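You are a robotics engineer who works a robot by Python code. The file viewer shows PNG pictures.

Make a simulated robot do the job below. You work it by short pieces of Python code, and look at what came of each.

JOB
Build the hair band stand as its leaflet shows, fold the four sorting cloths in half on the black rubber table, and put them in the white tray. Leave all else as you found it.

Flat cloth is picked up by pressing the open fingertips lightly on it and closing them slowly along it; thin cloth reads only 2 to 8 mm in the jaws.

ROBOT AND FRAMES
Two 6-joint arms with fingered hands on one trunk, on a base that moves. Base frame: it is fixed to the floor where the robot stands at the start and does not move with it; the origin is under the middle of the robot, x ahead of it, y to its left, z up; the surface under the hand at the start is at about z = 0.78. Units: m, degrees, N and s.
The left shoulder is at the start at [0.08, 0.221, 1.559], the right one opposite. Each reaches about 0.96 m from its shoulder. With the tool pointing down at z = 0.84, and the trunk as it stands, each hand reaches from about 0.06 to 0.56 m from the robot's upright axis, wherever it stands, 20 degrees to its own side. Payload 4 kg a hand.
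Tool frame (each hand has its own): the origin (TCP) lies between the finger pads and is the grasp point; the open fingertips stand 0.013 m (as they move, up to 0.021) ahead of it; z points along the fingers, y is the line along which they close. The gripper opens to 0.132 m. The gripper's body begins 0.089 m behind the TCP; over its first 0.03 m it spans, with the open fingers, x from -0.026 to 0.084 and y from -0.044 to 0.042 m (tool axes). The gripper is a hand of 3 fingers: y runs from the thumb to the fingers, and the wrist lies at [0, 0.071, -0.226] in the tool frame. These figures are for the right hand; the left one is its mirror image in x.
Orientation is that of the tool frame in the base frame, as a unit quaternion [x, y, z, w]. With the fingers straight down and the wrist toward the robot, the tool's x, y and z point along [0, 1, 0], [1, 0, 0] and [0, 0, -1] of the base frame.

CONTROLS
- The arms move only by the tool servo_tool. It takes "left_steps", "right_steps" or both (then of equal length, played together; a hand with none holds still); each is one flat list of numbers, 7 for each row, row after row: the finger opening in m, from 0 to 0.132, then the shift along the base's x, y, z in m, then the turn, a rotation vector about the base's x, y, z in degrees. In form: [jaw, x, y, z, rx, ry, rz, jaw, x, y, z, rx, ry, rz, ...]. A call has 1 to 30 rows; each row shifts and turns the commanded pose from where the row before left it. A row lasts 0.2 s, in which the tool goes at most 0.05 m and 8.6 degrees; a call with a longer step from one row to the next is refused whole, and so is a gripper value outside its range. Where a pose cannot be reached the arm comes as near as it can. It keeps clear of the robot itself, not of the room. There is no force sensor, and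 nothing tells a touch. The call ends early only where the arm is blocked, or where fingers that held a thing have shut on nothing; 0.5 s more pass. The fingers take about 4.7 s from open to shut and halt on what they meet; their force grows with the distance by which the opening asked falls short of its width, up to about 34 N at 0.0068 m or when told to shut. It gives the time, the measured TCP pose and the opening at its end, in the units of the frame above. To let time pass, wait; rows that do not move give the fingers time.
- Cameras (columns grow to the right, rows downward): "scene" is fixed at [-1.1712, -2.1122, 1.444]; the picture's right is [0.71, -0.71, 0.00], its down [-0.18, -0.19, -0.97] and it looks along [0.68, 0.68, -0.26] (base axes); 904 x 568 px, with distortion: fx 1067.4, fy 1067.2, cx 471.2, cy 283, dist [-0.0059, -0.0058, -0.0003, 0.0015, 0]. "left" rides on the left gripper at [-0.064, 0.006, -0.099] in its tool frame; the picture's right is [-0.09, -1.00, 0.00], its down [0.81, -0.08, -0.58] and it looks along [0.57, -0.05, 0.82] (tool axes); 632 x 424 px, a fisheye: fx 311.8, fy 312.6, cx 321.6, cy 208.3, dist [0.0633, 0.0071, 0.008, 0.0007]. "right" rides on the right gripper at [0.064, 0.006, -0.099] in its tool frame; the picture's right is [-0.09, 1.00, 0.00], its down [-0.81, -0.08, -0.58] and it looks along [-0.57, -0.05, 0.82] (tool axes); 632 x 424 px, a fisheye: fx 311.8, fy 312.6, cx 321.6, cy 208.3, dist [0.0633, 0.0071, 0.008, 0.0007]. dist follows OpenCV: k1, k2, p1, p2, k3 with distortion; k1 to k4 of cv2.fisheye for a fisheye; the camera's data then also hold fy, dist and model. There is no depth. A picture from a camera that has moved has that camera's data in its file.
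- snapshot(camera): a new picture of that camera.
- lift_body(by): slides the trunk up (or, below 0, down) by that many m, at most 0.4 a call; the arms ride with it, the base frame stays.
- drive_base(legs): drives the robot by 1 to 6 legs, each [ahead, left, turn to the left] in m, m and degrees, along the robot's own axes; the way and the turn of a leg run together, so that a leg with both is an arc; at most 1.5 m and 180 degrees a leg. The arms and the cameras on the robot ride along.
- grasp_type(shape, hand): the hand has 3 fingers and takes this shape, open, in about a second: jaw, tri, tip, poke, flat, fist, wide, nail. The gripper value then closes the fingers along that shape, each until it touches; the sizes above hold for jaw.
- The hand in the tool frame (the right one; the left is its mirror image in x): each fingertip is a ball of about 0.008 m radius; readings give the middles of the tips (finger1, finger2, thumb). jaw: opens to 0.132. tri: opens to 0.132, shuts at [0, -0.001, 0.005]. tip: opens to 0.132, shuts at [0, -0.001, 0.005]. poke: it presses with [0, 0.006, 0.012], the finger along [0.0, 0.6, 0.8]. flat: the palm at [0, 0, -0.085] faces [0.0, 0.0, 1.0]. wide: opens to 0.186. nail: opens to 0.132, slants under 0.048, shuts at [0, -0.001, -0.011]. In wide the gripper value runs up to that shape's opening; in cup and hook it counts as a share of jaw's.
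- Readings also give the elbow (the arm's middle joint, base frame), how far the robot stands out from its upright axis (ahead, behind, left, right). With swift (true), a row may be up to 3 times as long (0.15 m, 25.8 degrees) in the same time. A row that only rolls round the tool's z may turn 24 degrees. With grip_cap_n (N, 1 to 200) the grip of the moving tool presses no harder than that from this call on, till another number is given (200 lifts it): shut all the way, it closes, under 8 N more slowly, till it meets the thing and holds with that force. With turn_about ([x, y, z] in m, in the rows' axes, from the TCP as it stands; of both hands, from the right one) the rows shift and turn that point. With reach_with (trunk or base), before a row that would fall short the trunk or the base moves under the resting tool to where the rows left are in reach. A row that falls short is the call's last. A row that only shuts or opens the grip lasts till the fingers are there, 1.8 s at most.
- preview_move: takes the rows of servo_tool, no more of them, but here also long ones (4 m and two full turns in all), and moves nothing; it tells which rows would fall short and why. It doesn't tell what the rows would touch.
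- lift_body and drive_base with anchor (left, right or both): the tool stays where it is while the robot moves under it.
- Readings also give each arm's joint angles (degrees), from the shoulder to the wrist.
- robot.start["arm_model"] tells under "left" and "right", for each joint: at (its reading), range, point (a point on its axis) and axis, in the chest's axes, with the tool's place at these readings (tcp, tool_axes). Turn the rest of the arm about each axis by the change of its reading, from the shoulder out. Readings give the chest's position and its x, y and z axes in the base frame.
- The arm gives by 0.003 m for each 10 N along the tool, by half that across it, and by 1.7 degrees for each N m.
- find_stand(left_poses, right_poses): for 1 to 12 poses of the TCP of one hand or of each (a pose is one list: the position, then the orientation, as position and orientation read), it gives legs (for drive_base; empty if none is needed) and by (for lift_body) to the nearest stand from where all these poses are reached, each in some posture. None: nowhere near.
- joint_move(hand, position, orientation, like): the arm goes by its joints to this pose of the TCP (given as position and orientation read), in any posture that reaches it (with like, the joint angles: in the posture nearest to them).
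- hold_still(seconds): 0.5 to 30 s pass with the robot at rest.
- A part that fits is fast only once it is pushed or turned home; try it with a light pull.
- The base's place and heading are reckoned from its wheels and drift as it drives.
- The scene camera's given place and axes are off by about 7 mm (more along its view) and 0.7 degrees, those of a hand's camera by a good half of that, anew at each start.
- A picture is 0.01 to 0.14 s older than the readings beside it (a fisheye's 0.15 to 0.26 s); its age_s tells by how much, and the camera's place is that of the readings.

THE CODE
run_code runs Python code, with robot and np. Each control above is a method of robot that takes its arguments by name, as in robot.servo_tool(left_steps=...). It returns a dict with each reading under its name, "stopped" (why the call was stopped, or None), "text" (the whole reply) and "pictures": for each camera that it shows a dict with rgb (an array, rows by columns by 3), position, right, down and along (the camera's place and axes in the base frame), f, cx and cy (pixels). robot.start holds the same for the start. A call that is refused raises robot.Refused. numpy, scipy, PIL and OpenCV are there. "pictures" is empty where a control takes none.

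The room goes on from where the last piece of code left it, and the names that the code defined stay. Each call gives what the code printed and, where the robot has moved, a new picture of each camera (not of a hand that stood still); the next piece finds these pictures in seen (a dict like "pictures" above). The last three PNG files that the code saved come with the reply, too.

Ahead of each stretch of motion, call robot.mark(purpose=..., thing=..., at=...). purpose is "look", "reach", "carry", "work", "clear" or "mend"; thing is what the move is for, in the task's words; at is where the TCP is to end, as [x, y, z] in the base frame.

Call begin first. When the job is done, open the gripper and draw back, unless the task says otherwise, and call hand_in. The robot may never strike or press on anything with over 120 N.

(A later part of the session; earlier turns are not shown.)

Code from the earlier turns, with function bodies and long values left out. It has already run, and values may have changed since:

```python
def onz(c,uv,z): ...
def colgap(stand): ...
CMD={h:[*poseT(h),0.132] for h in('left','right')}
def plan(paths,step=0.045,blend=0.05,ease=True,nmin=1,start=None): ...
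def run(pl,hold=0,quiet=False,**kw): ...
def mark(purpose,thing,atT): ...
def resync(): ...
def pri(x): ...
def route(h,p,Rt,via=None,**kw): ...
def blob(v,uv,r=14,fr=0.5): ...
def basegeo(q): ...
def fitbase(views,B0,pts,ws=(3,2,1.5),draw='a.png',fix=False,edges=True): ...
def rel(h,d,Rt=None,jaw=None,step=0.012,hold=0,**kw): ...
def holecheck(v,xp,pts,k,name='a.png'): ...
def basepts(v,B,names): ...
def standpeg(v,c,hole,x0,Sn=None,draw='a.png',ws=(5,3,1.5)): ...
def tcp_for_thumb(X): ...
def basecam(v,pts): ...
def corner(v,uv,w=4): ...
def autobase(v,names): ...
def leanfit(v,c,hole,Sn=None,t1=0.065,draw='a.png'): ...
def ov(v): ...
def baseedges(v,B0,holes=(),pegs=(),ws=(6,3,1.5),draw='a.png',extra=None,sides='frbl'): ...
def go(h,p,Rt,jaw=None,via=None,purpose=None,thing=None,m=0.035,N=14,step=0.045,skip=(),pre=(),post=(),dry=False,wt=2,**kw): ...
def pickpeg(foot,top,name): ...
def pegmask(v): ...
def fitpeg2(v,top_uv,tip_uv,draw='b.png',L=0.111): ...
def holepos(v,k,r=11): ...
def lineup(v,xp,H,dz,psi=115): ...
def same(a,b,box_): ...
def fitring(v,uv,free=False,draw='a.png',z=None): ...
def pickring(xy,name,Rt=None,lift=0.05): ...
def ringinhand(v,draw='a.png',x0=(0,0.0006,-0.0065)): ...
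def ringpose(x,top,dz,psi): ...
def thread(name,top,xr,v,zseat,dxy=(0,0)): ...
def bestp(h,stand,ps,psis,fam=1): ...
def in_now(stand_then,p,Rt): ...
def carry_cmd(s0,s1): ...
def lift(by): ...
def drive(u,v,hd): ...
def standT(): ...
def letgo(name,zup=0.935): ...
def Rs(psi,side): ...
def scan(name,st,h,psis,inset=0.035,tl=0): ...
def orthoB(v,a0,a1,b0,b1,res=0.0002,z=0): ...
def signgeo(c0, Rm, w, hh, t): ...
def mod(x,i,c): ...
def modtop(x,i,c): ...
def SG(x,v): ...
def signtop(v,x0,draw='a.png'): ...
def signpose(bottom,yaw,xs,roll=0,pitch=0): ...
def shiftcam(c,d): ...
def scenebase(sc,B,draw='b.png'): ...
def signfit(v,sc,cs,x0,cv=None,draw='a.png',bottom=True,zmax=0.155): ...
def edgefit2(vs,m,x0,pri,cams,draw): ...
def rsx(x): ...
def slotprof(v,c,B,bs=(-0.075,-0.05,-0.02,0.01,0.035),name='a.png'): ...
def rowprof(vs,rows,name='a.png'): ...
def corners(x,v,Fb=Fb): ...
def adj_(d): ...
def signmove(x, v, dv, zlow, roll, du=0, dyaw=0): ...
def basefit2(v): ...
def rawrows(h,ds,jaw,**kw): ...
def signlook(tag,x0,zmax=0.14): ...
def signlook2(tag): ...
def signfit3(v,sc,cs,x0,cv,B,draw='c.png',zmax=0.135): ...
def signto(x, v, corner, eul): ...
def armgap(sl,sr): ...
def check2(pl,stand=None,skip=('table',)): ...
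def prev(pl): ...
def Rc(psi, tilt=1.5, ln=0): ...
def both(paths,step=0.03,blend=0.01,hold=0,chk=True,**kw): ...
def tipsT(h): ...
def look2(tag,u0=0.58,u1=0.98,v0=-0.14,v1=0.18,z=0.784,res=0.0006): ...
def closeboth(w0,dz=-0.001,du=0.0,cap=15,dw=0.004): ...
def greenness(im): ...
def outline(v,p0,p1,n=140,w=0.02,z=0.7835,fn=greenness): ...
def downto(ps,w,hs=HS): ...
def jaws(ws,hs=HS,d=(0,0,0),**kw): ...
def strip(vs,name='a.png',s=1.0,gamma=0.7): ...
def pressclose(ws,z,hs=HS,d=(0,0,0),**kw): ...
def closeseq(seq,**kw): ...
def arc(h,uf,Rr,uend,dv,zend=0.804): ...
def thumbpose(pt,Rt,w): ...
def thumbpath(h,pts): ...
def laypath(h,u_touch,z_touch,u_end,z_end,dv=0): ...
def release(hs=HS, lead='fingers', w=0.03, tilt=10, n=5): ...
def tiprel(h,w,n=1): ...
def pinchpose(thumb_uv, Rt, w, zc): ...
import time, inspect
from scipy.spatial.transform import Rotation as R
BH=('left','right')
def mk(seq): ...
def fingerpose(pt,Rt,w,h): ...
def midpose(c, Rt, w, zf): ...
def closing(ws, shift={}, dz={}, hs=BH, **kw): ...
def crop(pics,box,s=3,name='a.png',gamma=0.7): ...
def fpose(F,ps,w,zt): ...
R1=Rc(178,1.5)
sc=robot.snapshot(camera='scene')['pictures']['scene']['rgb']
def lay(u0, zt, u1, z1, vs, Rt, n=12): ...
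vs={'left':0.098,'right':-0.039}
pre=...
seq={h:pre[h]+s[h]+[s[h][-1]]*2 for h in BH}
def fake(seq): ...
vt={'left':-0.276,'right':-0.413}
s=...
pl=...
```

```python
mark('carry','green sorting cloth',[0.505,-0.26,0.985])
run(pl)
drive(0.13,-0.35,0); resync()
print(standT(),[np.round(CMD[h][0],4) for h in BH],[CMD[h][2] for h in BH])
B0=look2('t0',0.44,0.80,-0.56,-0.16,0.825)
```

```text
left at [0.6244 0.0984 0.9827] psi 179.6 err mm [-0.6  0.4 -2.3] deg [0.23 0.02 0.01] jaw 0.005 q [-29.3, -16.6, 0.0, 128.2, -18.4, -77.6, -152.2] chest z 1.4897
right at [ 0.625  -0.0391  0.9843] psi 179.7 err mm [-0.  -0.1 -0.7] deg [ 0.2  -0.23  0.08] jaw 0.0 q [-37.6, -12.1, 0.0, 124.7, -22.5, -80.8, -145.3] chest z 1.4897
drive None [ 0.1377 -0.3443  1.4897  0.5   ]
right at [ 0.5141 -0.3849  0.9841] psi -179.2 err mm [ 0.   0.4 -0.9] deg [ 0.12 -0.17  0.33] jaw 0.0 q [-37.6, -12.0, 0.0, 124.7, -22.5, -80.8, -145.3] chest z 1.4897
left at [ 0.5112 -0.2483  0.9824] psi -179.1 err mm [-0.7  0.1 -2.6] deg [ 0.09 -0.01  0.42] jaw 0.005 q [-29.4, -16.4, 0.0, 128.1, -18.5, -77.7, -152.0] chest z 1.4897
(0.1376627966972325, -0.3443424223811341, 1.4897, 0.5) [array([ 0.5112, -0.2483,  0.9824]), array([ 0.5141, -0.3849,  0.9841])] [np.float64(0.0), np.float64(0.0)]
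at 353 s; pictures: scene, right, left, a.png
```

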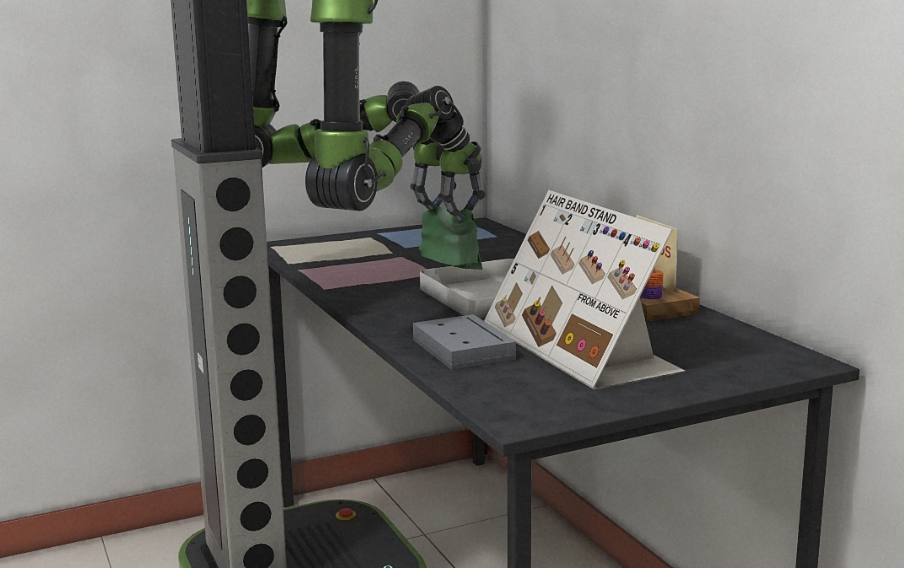

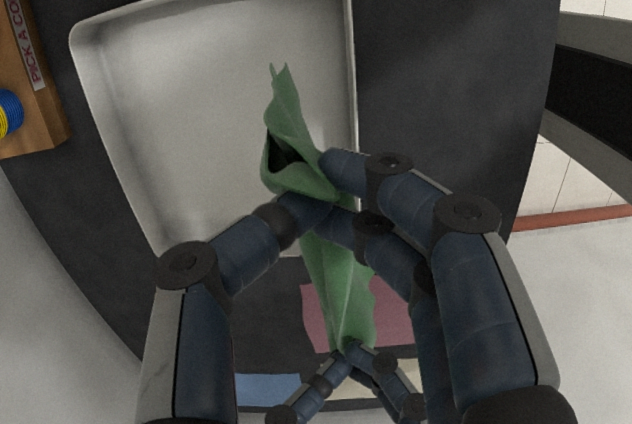

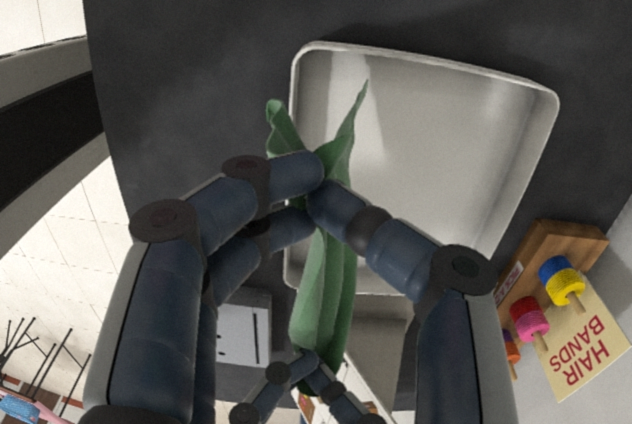

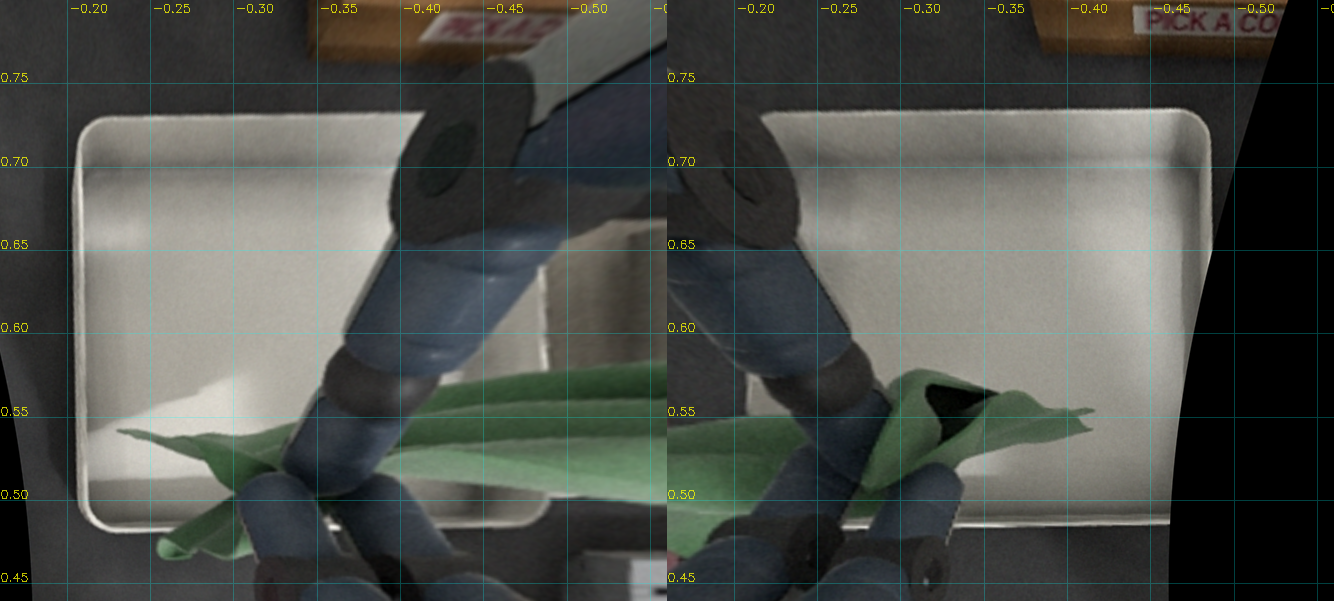

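```python
R2=Rc(180.5,1.5)
vt={'left':-0.262,'right':-0.399}
pre={h:[(np.array([0.508,(CMD[h][0][1]*2+vt[h])/3,0.968]),R2,0.0),(np.array([0.504,vt[h],0.945]),R2,0.0),(np.array([0.505,vt[h],0.928]),R2,0.0),(np.array([0.512,vt[h],0.915]),R2,0.0)] for h in BH}
s=lay(0.512,0.915,0.655,0.809,vt,R2,n=12)
seq={h:pre[h]+s[h]+[s[h][-1]]*2 for h in BH}
pl=mk(seq); check2(pl); prev(pl)
mark('carry','green sorting cloth',seq['left'][-1][0])
run(pl)
B1=look2('t1',0.46,0.76,-0.5,-0.19,0.788)
rp=release(lead='thumb',w=0.024,tilt=10)
for h in BH:
    for p,Rt,w in zip(rp[h][0],rp[h][1].as_matrix(),rp[h][2]):
        if h=='left': print(np.round(p,4),round(w,3),np.round(p+Rt@[0,w/2+0.008,0.005],4),np.round(p+Rt@[0,-w/2-0.009,0.004],4))
```

```text
left 18 rows; tray -0.031@15 col 0.072@0 joint 19.011@0 sing 47.562@16 | max dq 4.0 end [-21.   4.   0.  78. -17. -48. 151.]
right 18 rows; leaflet 0.027@12 tray -0.031@15 base 0.093@16 col 0.076@6 joint 22.422@0 sing 48.165@16 | max dq 4.0 end [-24.   5.   0.  77. -19. -48. 148.]
arm gap 0.043@0
left at [ 0.6548 -0.265   0.8099] psi -179.6 err mm [-0.2 -3.   0.9] deg [ 0.24  0.02 -0.15] jaw 0.005 q [-21.1, 4.0, 0.0, 78.9, -17.7, -47.6, -151.4] chest z 1.4897
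right at [ 0.6546 -0.4018  0.8084] psi -179.7 err mm [-0.4 -2.8 -0.6] deg [ 0.11 -0.17 -0.25] jaw 0.0 q [-23.6, 4.8, 0.0, 77.6, -19.8, -47.9, -147.3] chest z 1.4897
[ 0.655 -0.262  0.809] 0.0 [ 0.6469 -0.2621  0.8042] [ 0.6639 -0.2619  0.8048]
[ 0.6599 -0.262   0.8093] 0.008 [ 0.6479 -0.2621  0.8042] [ 0.6729 -0.2618  0.8054]
[ 0.6617 -0.2619  0.8099] 0.012 [ 0.6479 -0.2621  0.8043] [ 0.6769 -0.2618  0.8065]
[ 0.6635 -0.2619  0.8105] 0.016 [ 0.648  -0.2621  0.8043] [ 0.6808 -0.2618  0.8079]
[ 0.6653 -0.2619  0.8113] 0.02 [ 0.648  -0.2621  0.8043] [ 0.6847 -0.2617  0.8095]
[ 0.6671 -0.2619  0.8123] 0.024 [ 0.648  -0.2621  0.8044] [ 0.6884 -0.2617  0.8114]
[ 0.6671 -0.2619  0.8123] 0.024 [ 0.648  -0.2621  0.8044] [ 0.6884 -0.2617  0.8114]
at 358 s; pictures: scene, right, left, a.png
```

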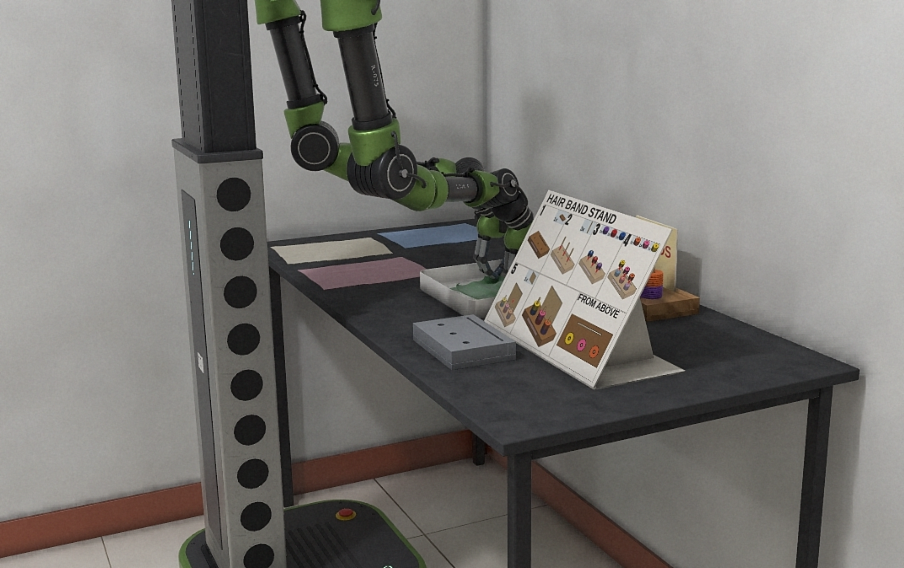

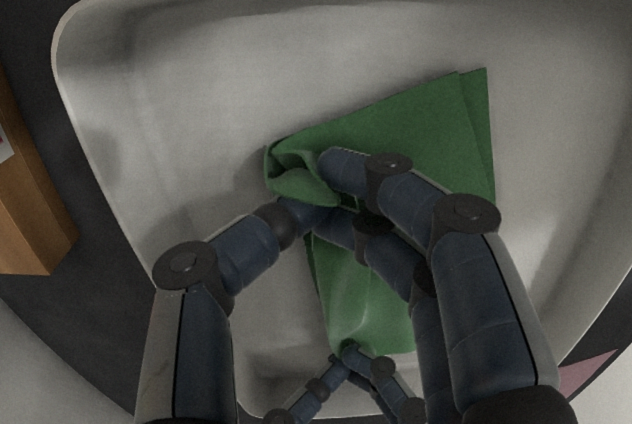

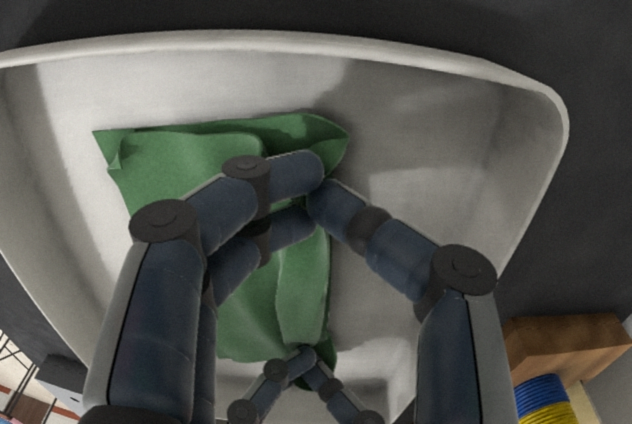

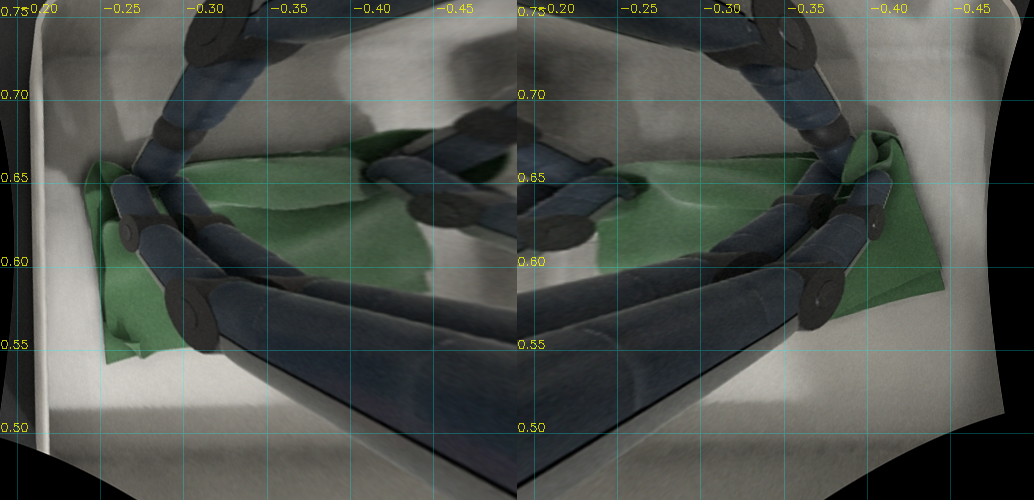

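```python
def traypath(vt,Rt,z_end=0.809,u_end=0.655,rim=0.485):
    pts=[(rim-0.035,0.975),(rim-0.04,0.945),(rim-0.02,0.92),(rim+0.02,0.90),(rim+0.07,0.865),(rim+0.125,max(0.83,z_end+0.015)),(u_end,z_end)]
    return {h:[(np.array([u,vt[h],z]),Rt,0.0) for u,z in pts] for h in BH}
vt={'left':-0.260,'right':-0.397}
up={h:[(np.array([u,vt[h],z]),R2,0.0) for u,z in [(0.63,0.88),(0.56,0.975),(0.48,0.985),(0.448,0.975)]] for h in BH}
pl1=plan(up,step=0.028); check2(pl1); prev(pl1)
check2(fake(traypath(vt,R2)))
```

```text
left 13 rows; tray -0.031@0 col 0.073@9 joint 14.187@13 sing 47.464@0 | max dq 6.0 end [-39. -25.   0. 133. -24. -78. 142.]
right 13 rows; leaflet 0.029@4 tray -0.031@0 base 0.093@0 col 0.078@9 joint 16.723@13 sing 48.297@0 | max dq 6.0 end [-46. -21.   0. 130. -27. -81. 137.]
arm gap 0.043@4
left 6 rows; tray -0.031@6 col 0.073@4 joint 14.359@0 sing 47.405@6 | max dq 14.0 end [-20.   4.   0.  79. -17. -47. 152.]
right 6 rows; leaflet 0.029@5 tray -0.031@6 base 0.093@6 col 0.079@4 joint 16.887@0 sing 48.355@6 | max dq 14.0 end [-24.   5.   0.  77. -20. -48. 147.]
arm gap 0.043@0
at 358 s; pictures: scene
```

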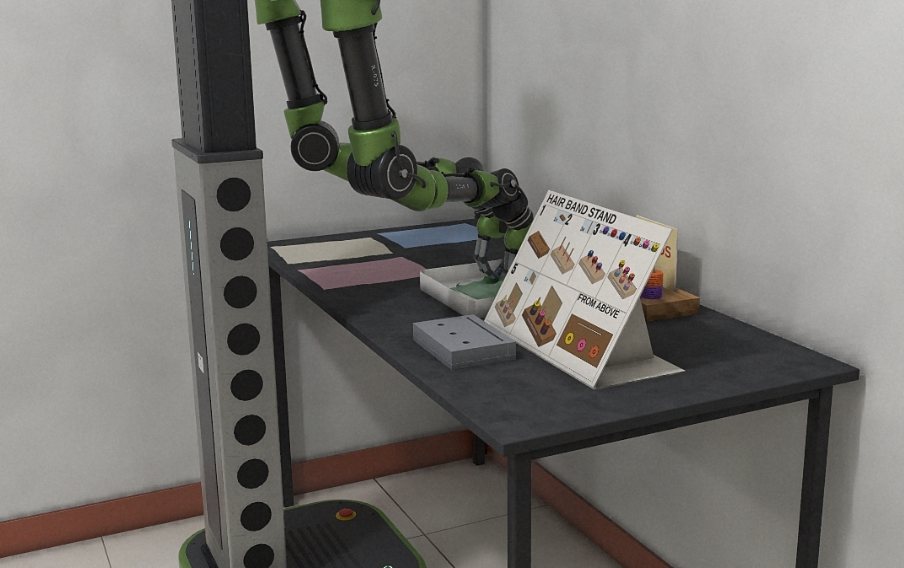

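```python
up={h:[(np.array([u,vt[h],z]),R2,0.0) for u,z in [(0.63,0.88),(0.56,0.975),(0.47,0.985),(0.432,0.97),(0.428,0.945)]] for h in BH}
pl1=plan(up,step=0.028); check2(pl1); prev(pl1)
mark('mend','green sorting cloth',up['left'][-1][0])
run(pl1,hold=2)
sc=robot.snapshot(camera='scene')['pictures']['scene']['rgb']
crop([sc],(360,170,530,330),5,'b.png')
```

```text
left 14 rows; tray -0.031@0 col 0.072@9 joint 13.961@12 sing 47.464@0 | max dq 6.0 end [-43. -28.   0. 130. -26. -73. 136.]
right 14 rows; leaflet 0.029@3 tray -0.031@0 base 0.093@0 col 0.078@9 joint 16.514@12 sing 48.297@0 | max dq 6.0 end [-50. -24.   0. 127. -29. -78. 131.]
arm gap 0.043@13
left at [ 0.4271 -0.2632  0.9453] psi -179.6 err mm [-0.9 -3.2  0.3] deg [ 0.24  0.02 -0.15] jaw 0.005 q [-43.9, -27.7, 0.0, 129.5, -26.7, -73.8, -135.4] chest z 1.4897
right at [ 0.4277 -0.3991  0.9451] psi -179.7 err mm [-0.3 -2.1  0.1] deg [ 0.11 -0.17 -0.25] jaw 0.0 q [-49.2, -24.6, 0.0, 127.5, -29.1, -77.2, -130.5] chest z 1.4897
at 362 s; pictures: scene, right, left, b.png
```

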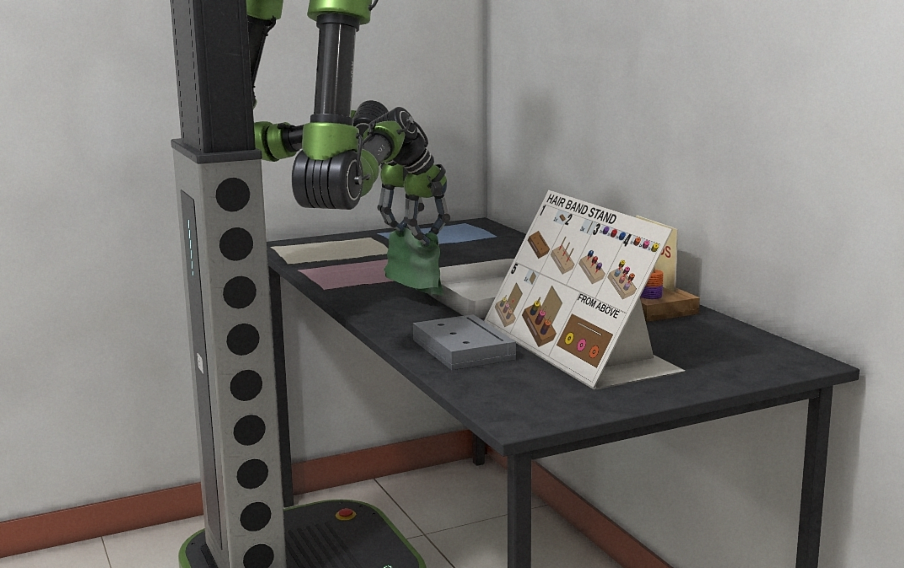

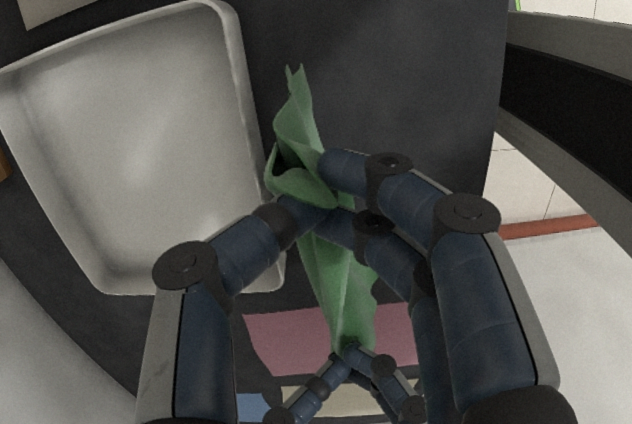

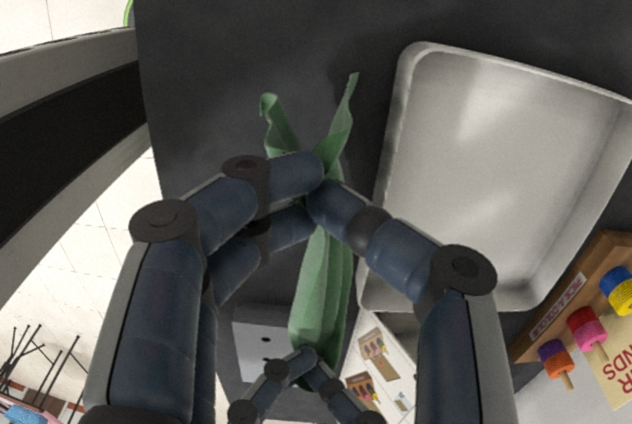

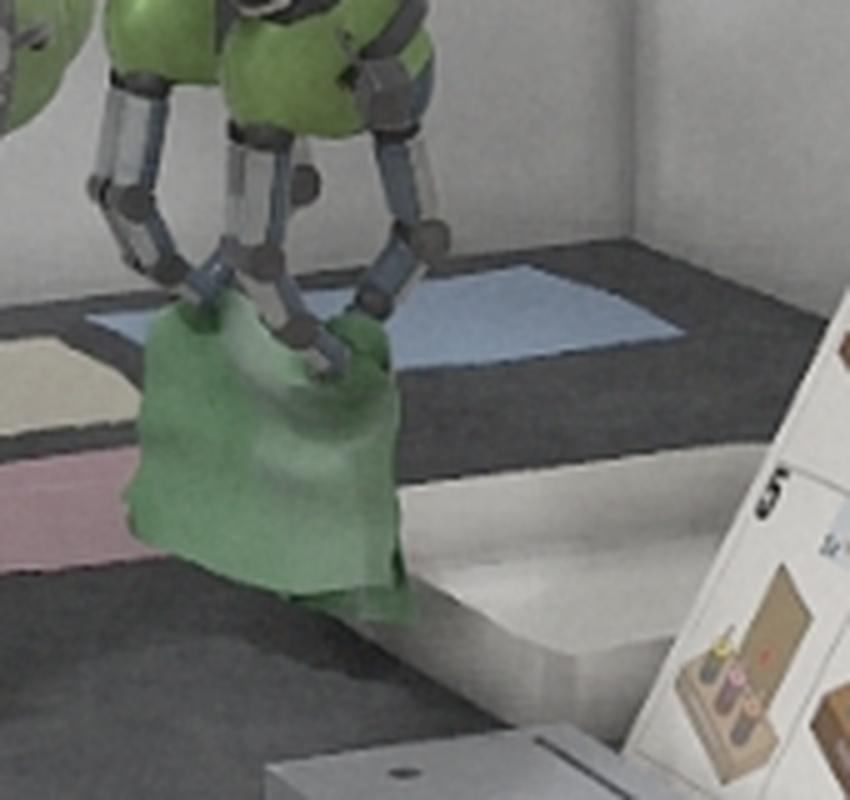

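```python
pts=[(0.445,0.92),(0.50,0.90),(0.555,0.865),(0.61,0.83),(0.662,0.806)]
pl=plan({h:[(np.array([u,vt[h],z]),R2,0.0) for u,z in pts] for h in BH},step=0.018); check2(pl); prev(pl)
mark('carry','green sorting cloth',[0.662,vt['left'],0.806])
run(pl,hold=2)
B1=look2('t2',0.46,0.76,-0.5,-0.19,0.788)
```

```text
left 17 rows; tray -0.031@16 col 0.071@8 joint 17.331@0 sing 46.497@17 | max dq 4.0 end [-20.   5.   0.  77. -17. -46. 152.]
right 17 rows; leaflet 0.029@13 tray -0.031@16 base 0.086@17 col 0.077@8 joint 19.837@0 sing 47.369@17 | max dq 4.0 end [-24.   7.   0.  74. -20. -47. 147.]
arm gap 0.043@0
left at [ 0.6614 -0.2632  0.8068] psi -179.6 err mm [-0.6 -3.2  0.8] deg [ 0.15  0.09 -0.15] jaw 0.005 q [-20.6, 5.1, 0.0, 77.1, -17.5, -46.8, -151.8] chest z 1.4897
right at [ 0.6614 -0.3997  0.806 ] psi -179.7 err mm [-0.6 -2.7 -0. ] deg [ 0.08 -0.01 -0.25] jaw 0.0 q [-23.4, 6.1, 0.0, 75.6, -19.9, -47.3, -147.2] chest z 1.4897
at 366 s; pictures: scene, right, left, a.png
```

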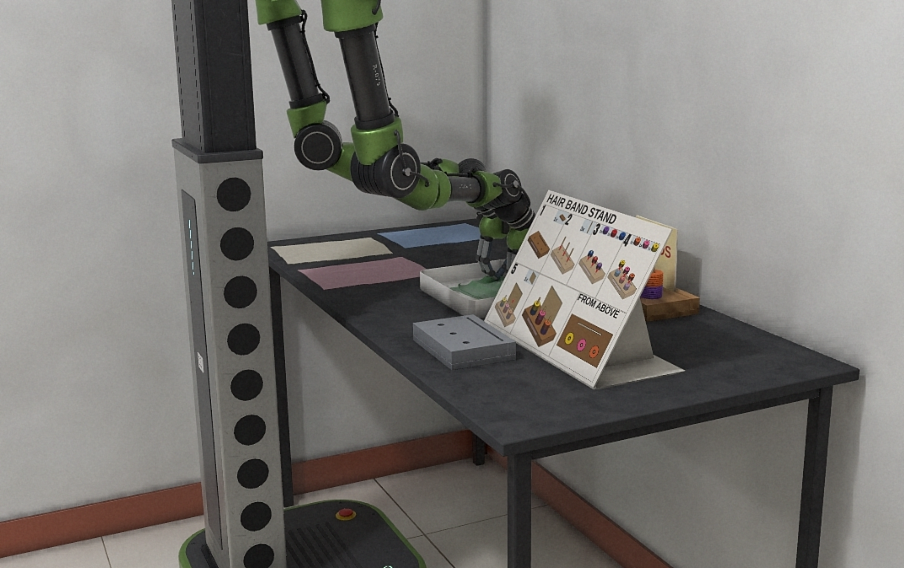

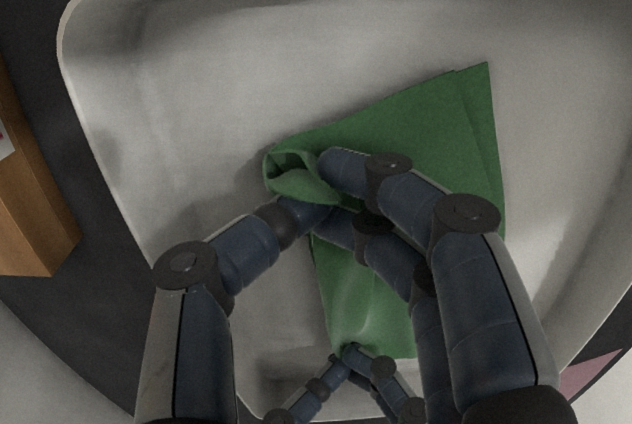

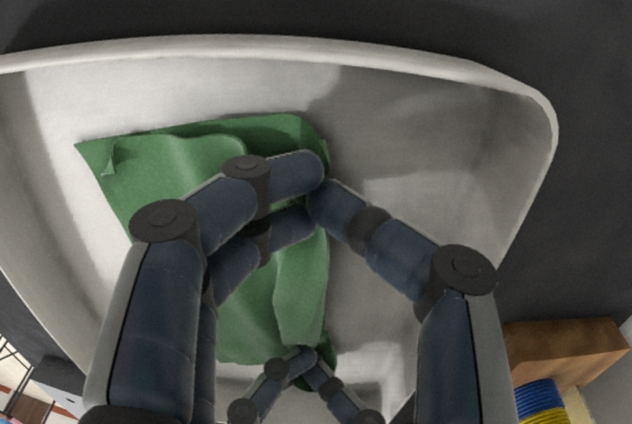

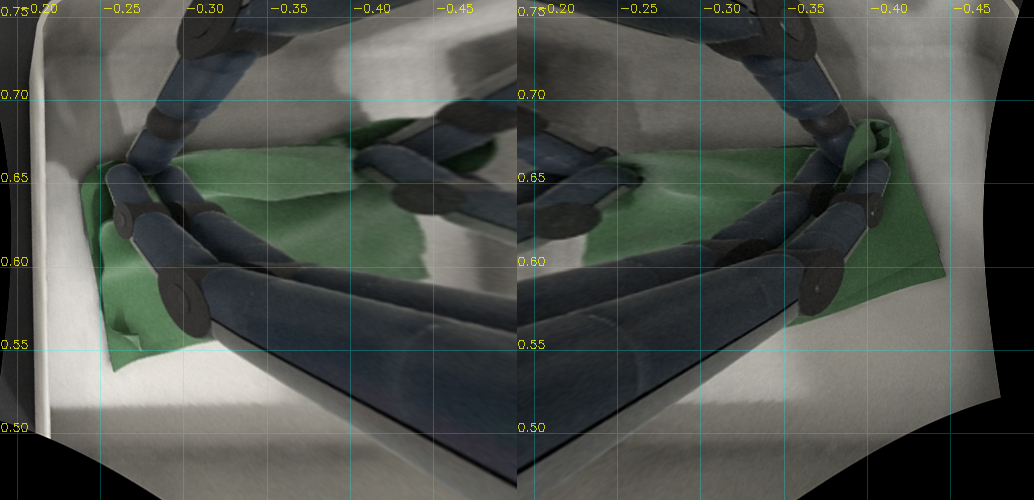

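```python
mark('clear','green sorting cloth',[0.62,-0.26,0.93])
run(release(lead='thumb',w=0.026,tilt=8))
ws={h:[(CMD[h][0]+[0.006,0,0.015],CMD[h][1],0.026),(CMD[h][0]+[0.008,0,0.05],R2,0.03),(np.array([0.61,vt[h],0.93]),R2,0.05)] for h in BH}
pl=plan(ws,step=0.025); check2(pl)
run(pl,hold=2)
B2=look2('t3',0.46,0.76,-0.5,-0.19,0.788)
```

```text
left at [ 0.6751 -0.2635  0.8089] psi -179.6 err mm [-0.2 -3.7  0.2] deg [ 0.12  0.19 -0.1 ] jaw 0.0251 q [-21.4, 2.9, 0.0, 78.1, -24.6, -39.3, -145.6] chest z 1.4897
right at [ 0.675  -0.3996  0.8081] psi -179.6 err mm [-0.3 -2.7 -0.6] deg [ 0.12  0.19 -0.1 ] jaw 0.0247 q [-24.4, 4.1, 0.0, 76.6, -27.7, -40.3, -140.6] chest z 1.4897
left 8 rows; tray -0.029@0 col 0.097@8 joint 15.347@5 sing 39.007@0 | max dq 7.0 end [-23.  -4.   0. 107. -15. -68. 156.]
right 8 rows; leaflet 0.030@5 tray -0.029@0 base 0.082@0 r1 0.092@2 joint 19.962@5 sing 40.522@0 | max dq 7.0 end [-27.  -2.   0. 105. -18. -70. 152.]
arm gap 0.043@7
left at [ 0.6104 -0.2634  0.9305] psi -179.5 err mm [ 0.4 -3.4  0.5] deg [ 0.09 -0.01  0.01] jaw 0.0493 q [-23.4, -3.4, 0.0, 107.3, -15.5, -68.4, -155.7] chest z 1.4897
right at [ 0.6102 -0.3999  0.9298] psi -179.7 err mm [ 0.2 -2.9 -0.2] deg [ 0.02 -0.1  -0.25] jaw 0.0482 q [-26.8, -2.3, 0.0, 106.0, -17.8, -69.1, -151.7] chest z 1.4897
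at 370 s; pictures: scene, right, left, a.png
```

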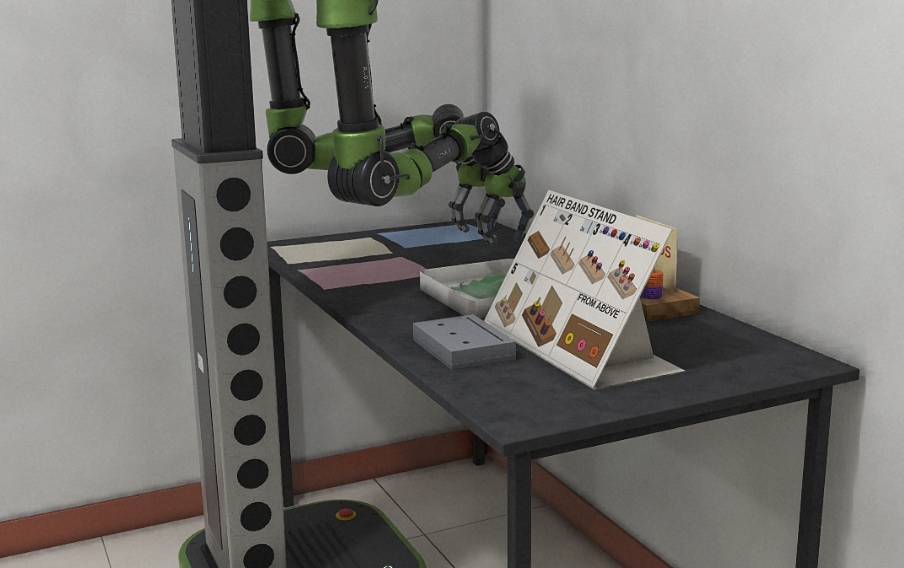

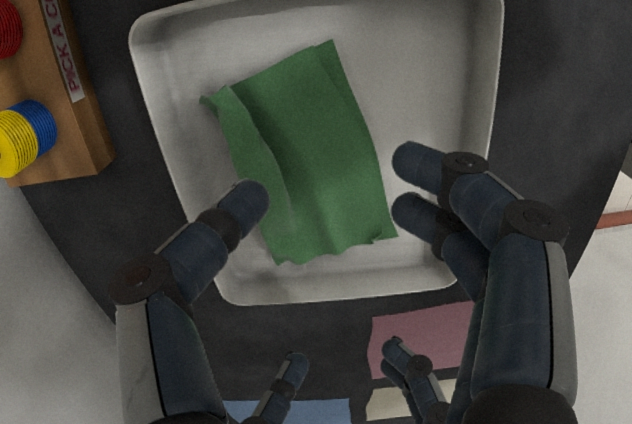

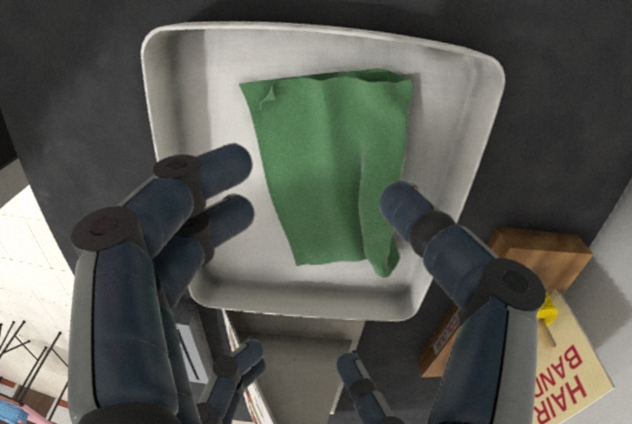

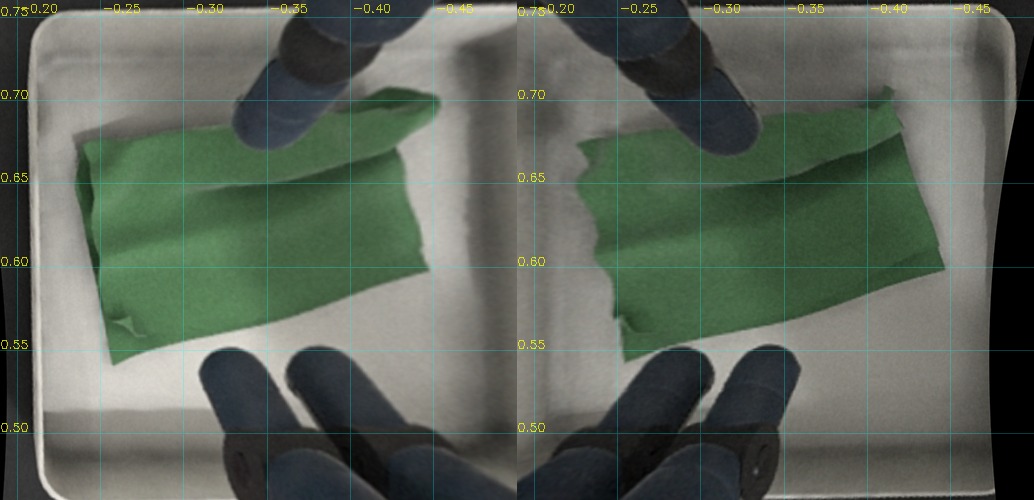

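```python
mark('reach','pink sorting cloth',[0.44,0.055,0.93])
drive(-0.025,-0.028,0); resync()
for h in BH: CMD[h][2]=0.05
print(standT(),[np.round(CMD[h][0],4) for h in BH],[CMD[h][2] for h in BH])
P0=look2('p0',0.25,0.62,-0.16,0.14,0.7835)
```

```text
drive None [-0.0228 -0.0297  1.4897  0.9   ]
right at [ 0.4503 -0.0795  0.93  ] psi -179.3 err mm [ 0.5 -4.4 -0. ] deg [-0.04 -0.19 -0.23] jaw 0.0482 q [-26.8, -2.3, 0.0, 106.0, -17.8, -69.1, -151.7] chest z 1.4897
left at [0.4494 0.0572 0.9307] psi -179.2 err mm [ 0.5 -4.6  0.7] deg [ 0.12 -0.17 -0.07] jaw 0.0493 q [-23.4, -3.5, 0.0, 107.4, -15.5, -68.4, -155.7] chest z 1.4897
(-0.022820613270989814, -0.02967381313085613, 1.4897, 0.8999999999999986) [array([0.4494, 0.0572, 0.9307]), array([ 0.4503, -0.0795,  0.93  ])] [0.05, 0.05]
at 373 s; pictures: scene, right, left, a.png
```

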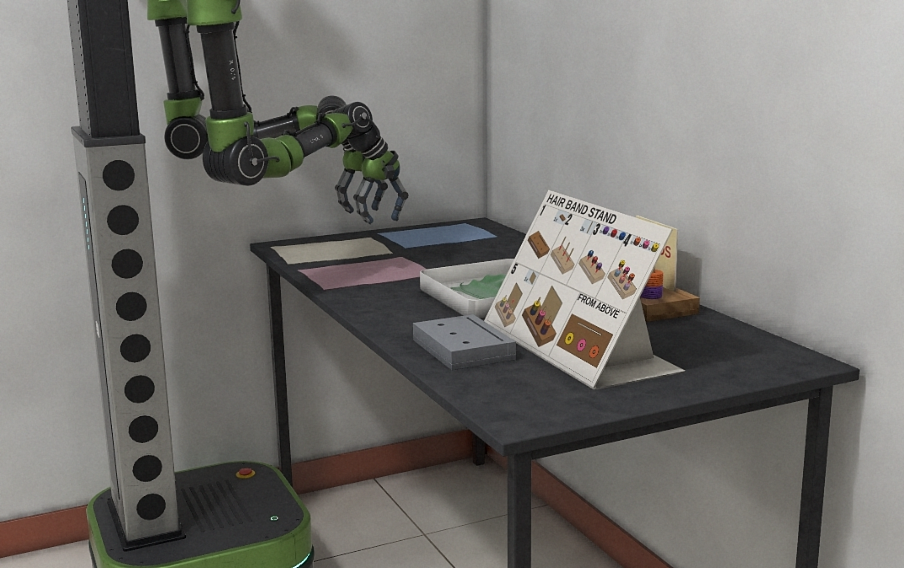

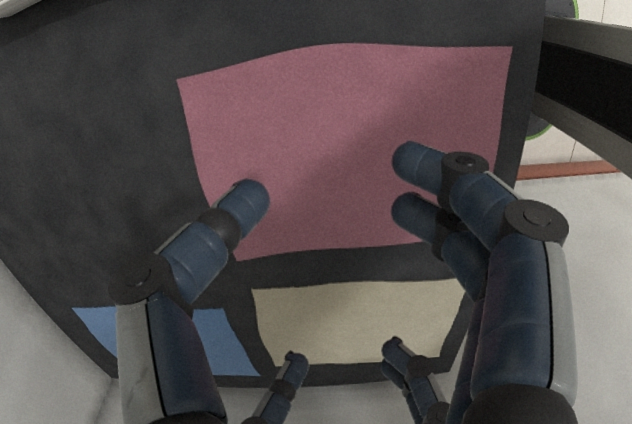

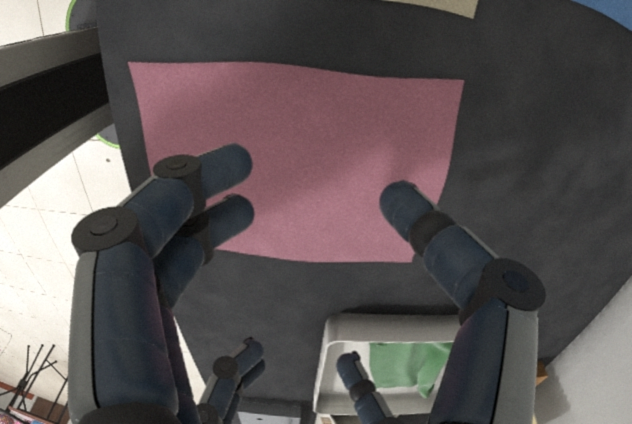

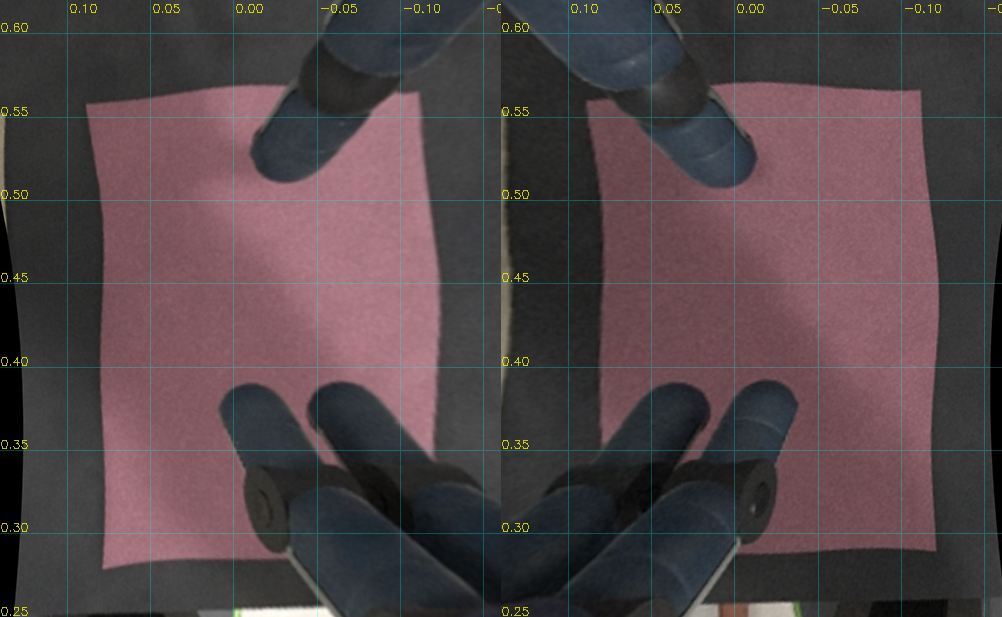

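```python
def goastride(G,W,zf=0.7885,tl=1.5):
    seq={}
    for h in G:
        c,ps=G[h]; Rt=Rc(ps,tl); p0=midpose(c,Rt,W,zf); cc,Rs,w0=CMD[h]
        sl_=R.from_matrix(np.array([Rs,Rt])); from scipy.spatial.transform import Slerp
        S=Slerp([0,1],sl_); top=p0+[0,0,0.03]; n=max(3,int(np.ceil(max(np.linalg.norm(top-cc)/0.03,(sl_[1]*sl_[0].inv()).magnitude()/np.radians(7)))))
        seq[h]=(cc,top,S,p0,Rt,w0,n)
    n=max(s[-1] for s in seq.values()); out={}
    for h,(cc,top,S,p0,Rt,w0,_) in seq.items():
        ws=[]
        for i in range(n):
            f=(i+1)/n; fh=1-(1-f)**1.4
            ws.append((np.r_[cc[:2]+(top-cc)[:2]*fh,cc[2]+(top-cc)[2]*f],S(f).as_matrix(),w0+(W-w0)*min(1,f*1.5)))
        ws+=[(p0+[0,0,z],Rt,W) for z in (0.014,0.006,0.002,0,0)]
        out[h]=ws
    return mk(out)
pl=goastride({'left':((0.422,0.051),182),'right':((0.4275,-0.087),182)},0.05)
check2(pl); prev(pl)
mark('reach','pink sorting cloth',pl['left'][0][-1])
run(pl)
print([np.round(tipsT(h),4).tolist() for h in BH])
closing([0.046,0.042,0.038,0.034,0.034,0.034])
P1=look2('p1',0.33,0.52,-0.15,0.11,0.7835)
```

```text
left 9 rows; col 0.086@3 joint 16.393@0 sing 47.972@8 | max dq 5.0 end [-26.  -5.   0.  86. -23. -48. 142.]
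right 9 rows; tray 0.099@8 col 0.089@3 joint 20.072@0 sing 47.424@8 | max dq 5.0 end [-27.  -4.   0.  85. -22. -47. 144.]
arm gap 0.042@0
left at [0.4222 0.0501 0.7954] psi -178.3 err mm [ 0.6 -0.9  3. ] deg [ 0.26 -0.39 -0.35] jaw 0.049 q [-26.4, -5.4, 0.0, 86.5, -23.0, -47.8, -142.4] chest z 1.49
right at [ 0.4279 -0.0878  0.7951] psi -178.3 err mm [ 0.8 -0.8  2.7] deg [ 0.   -0.35 -0.35] jaw 0.0482 q [-27.2, -4.4, 0.0, 85.4, -22.3, -47.5, -143.3] chest z 1.49
[[[0.389, 0.0606, 0.7909], [0.389, 0.0369, 0.7897], [0.4548, 0.0512, 0.7908]], [[0.3963, -0.1004, 0.7893], [0.3944, -0.077, 0.7912], [0.46, -0.0865, 0.7909]]]
[('left', 0.0299, [[0.4033, 0.0608, 0.7902], [0.402, 0.0374, 0.7903], [0.4421, 0.0507, 0.7917]]), ('right', 0.0336, [[0.4017, -0.1008, 0.7909], [0.4014, -0.0762, 0.7903], [0.4526, -0.0867, 0.7907]])]
at 379 s; pictures: scene, right, left, a.png
```

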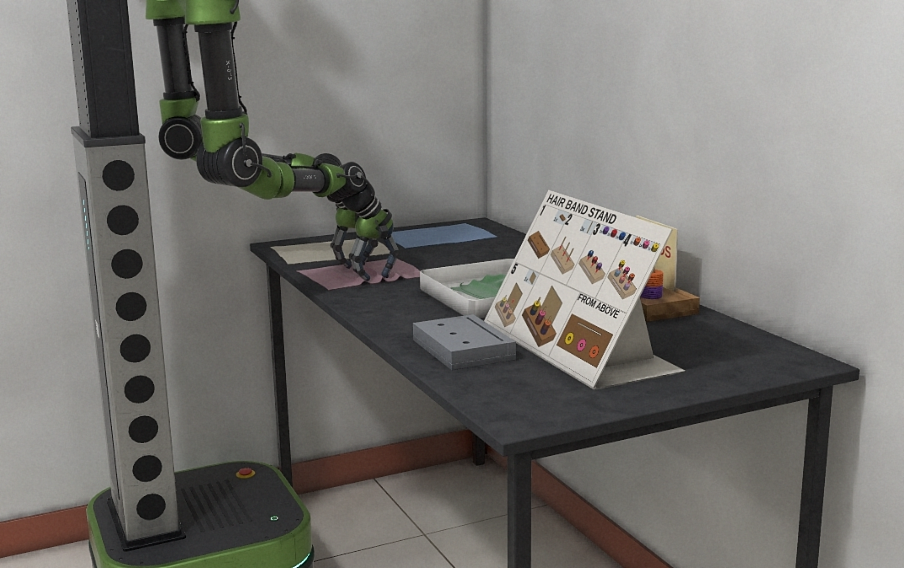

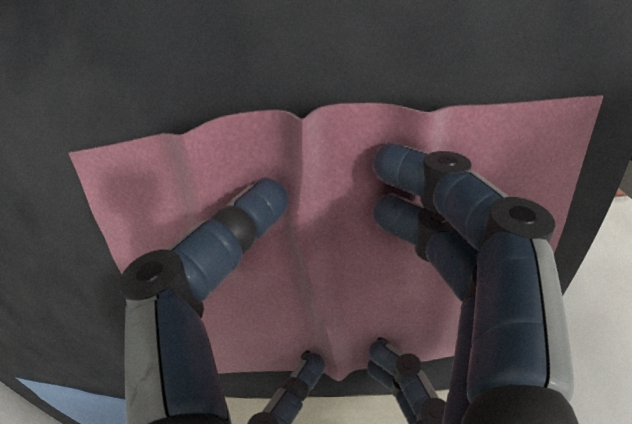

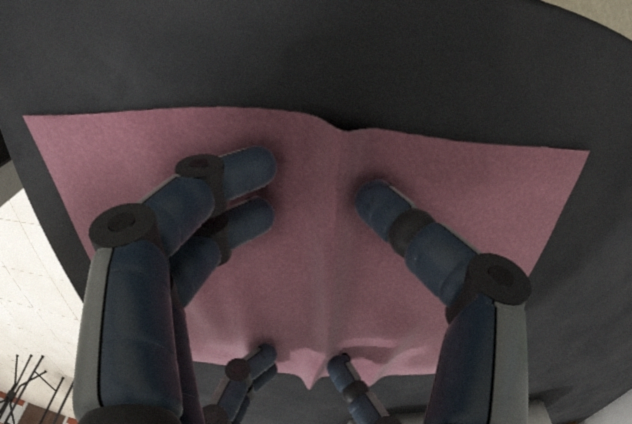

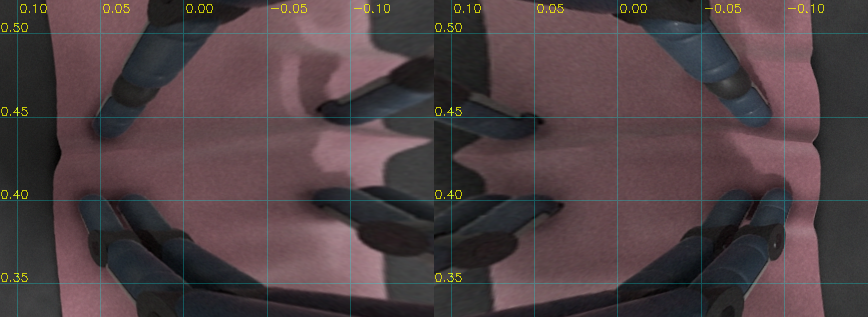

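```python
P1=look2('p1b',0.25,0.60,-0.15,0.11,0.7835)
def uvof(c,px,z=0.7835):
    return np.round(onz(c,px,z),4)
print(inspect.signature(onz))
try:
    print(uvof(P1[0],(22,115)),uvof(P1[0],(590,151)),uvof(P1[1],(603,96)),uvof(P1[1],(69,153)))
    print(uvof(P0[0],(128,62)),uvof(P0[0],(464,80)),uvof(P0[1],(513,46)),uvof(P0[1],(177,80)))
except Exception as e: print(e)
```

```text
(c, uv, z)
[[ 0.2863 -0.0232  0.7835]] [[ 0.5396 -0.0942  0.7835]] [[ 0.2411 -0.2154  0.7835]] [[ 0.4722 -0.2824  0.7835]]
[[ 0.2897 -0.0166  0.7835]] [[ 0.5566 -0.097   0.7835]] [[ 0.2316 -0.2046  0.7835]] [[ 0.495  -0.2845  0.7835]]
at 379 s; pictures: a.png
```

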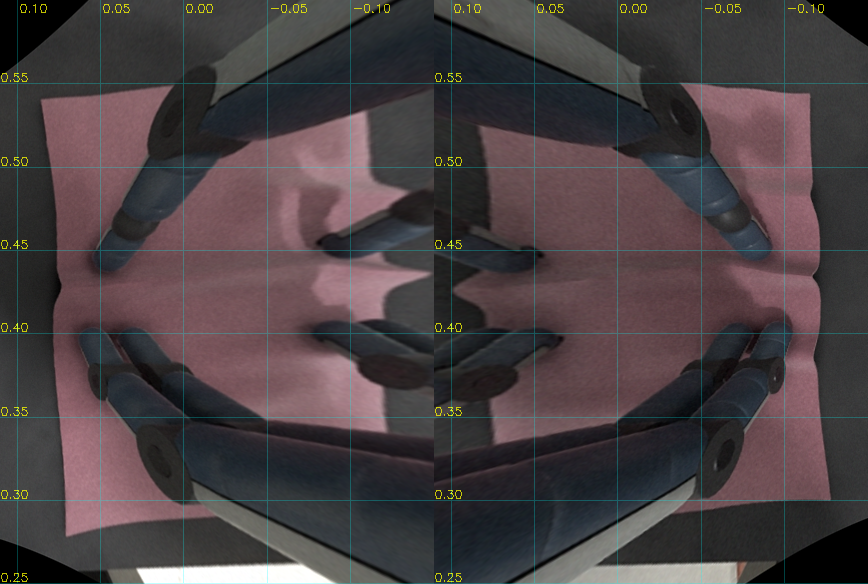

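```python
closing([0.030,0.026,0.022,0.018,0.018,0.018],shift={'left':-1,'right':-1})
P2=look2('p2',0.25,0.60,-0.15,0.11,0.7835)
```

```text
[('left', 0.0104, [[0.4178, 0.0618, 0.7895], [0.4204, 0.0375, 0.7901], [0.4394, 0.0503, 0.7907]]), ('right', 0.0106, [[0.427, -0.0998, 0.791], [0.4262, -0.0763, 0.789], [0.4445, -0.0875, 0.7906]])]
at 381 s; pictures: scene, right, left, a.png
```

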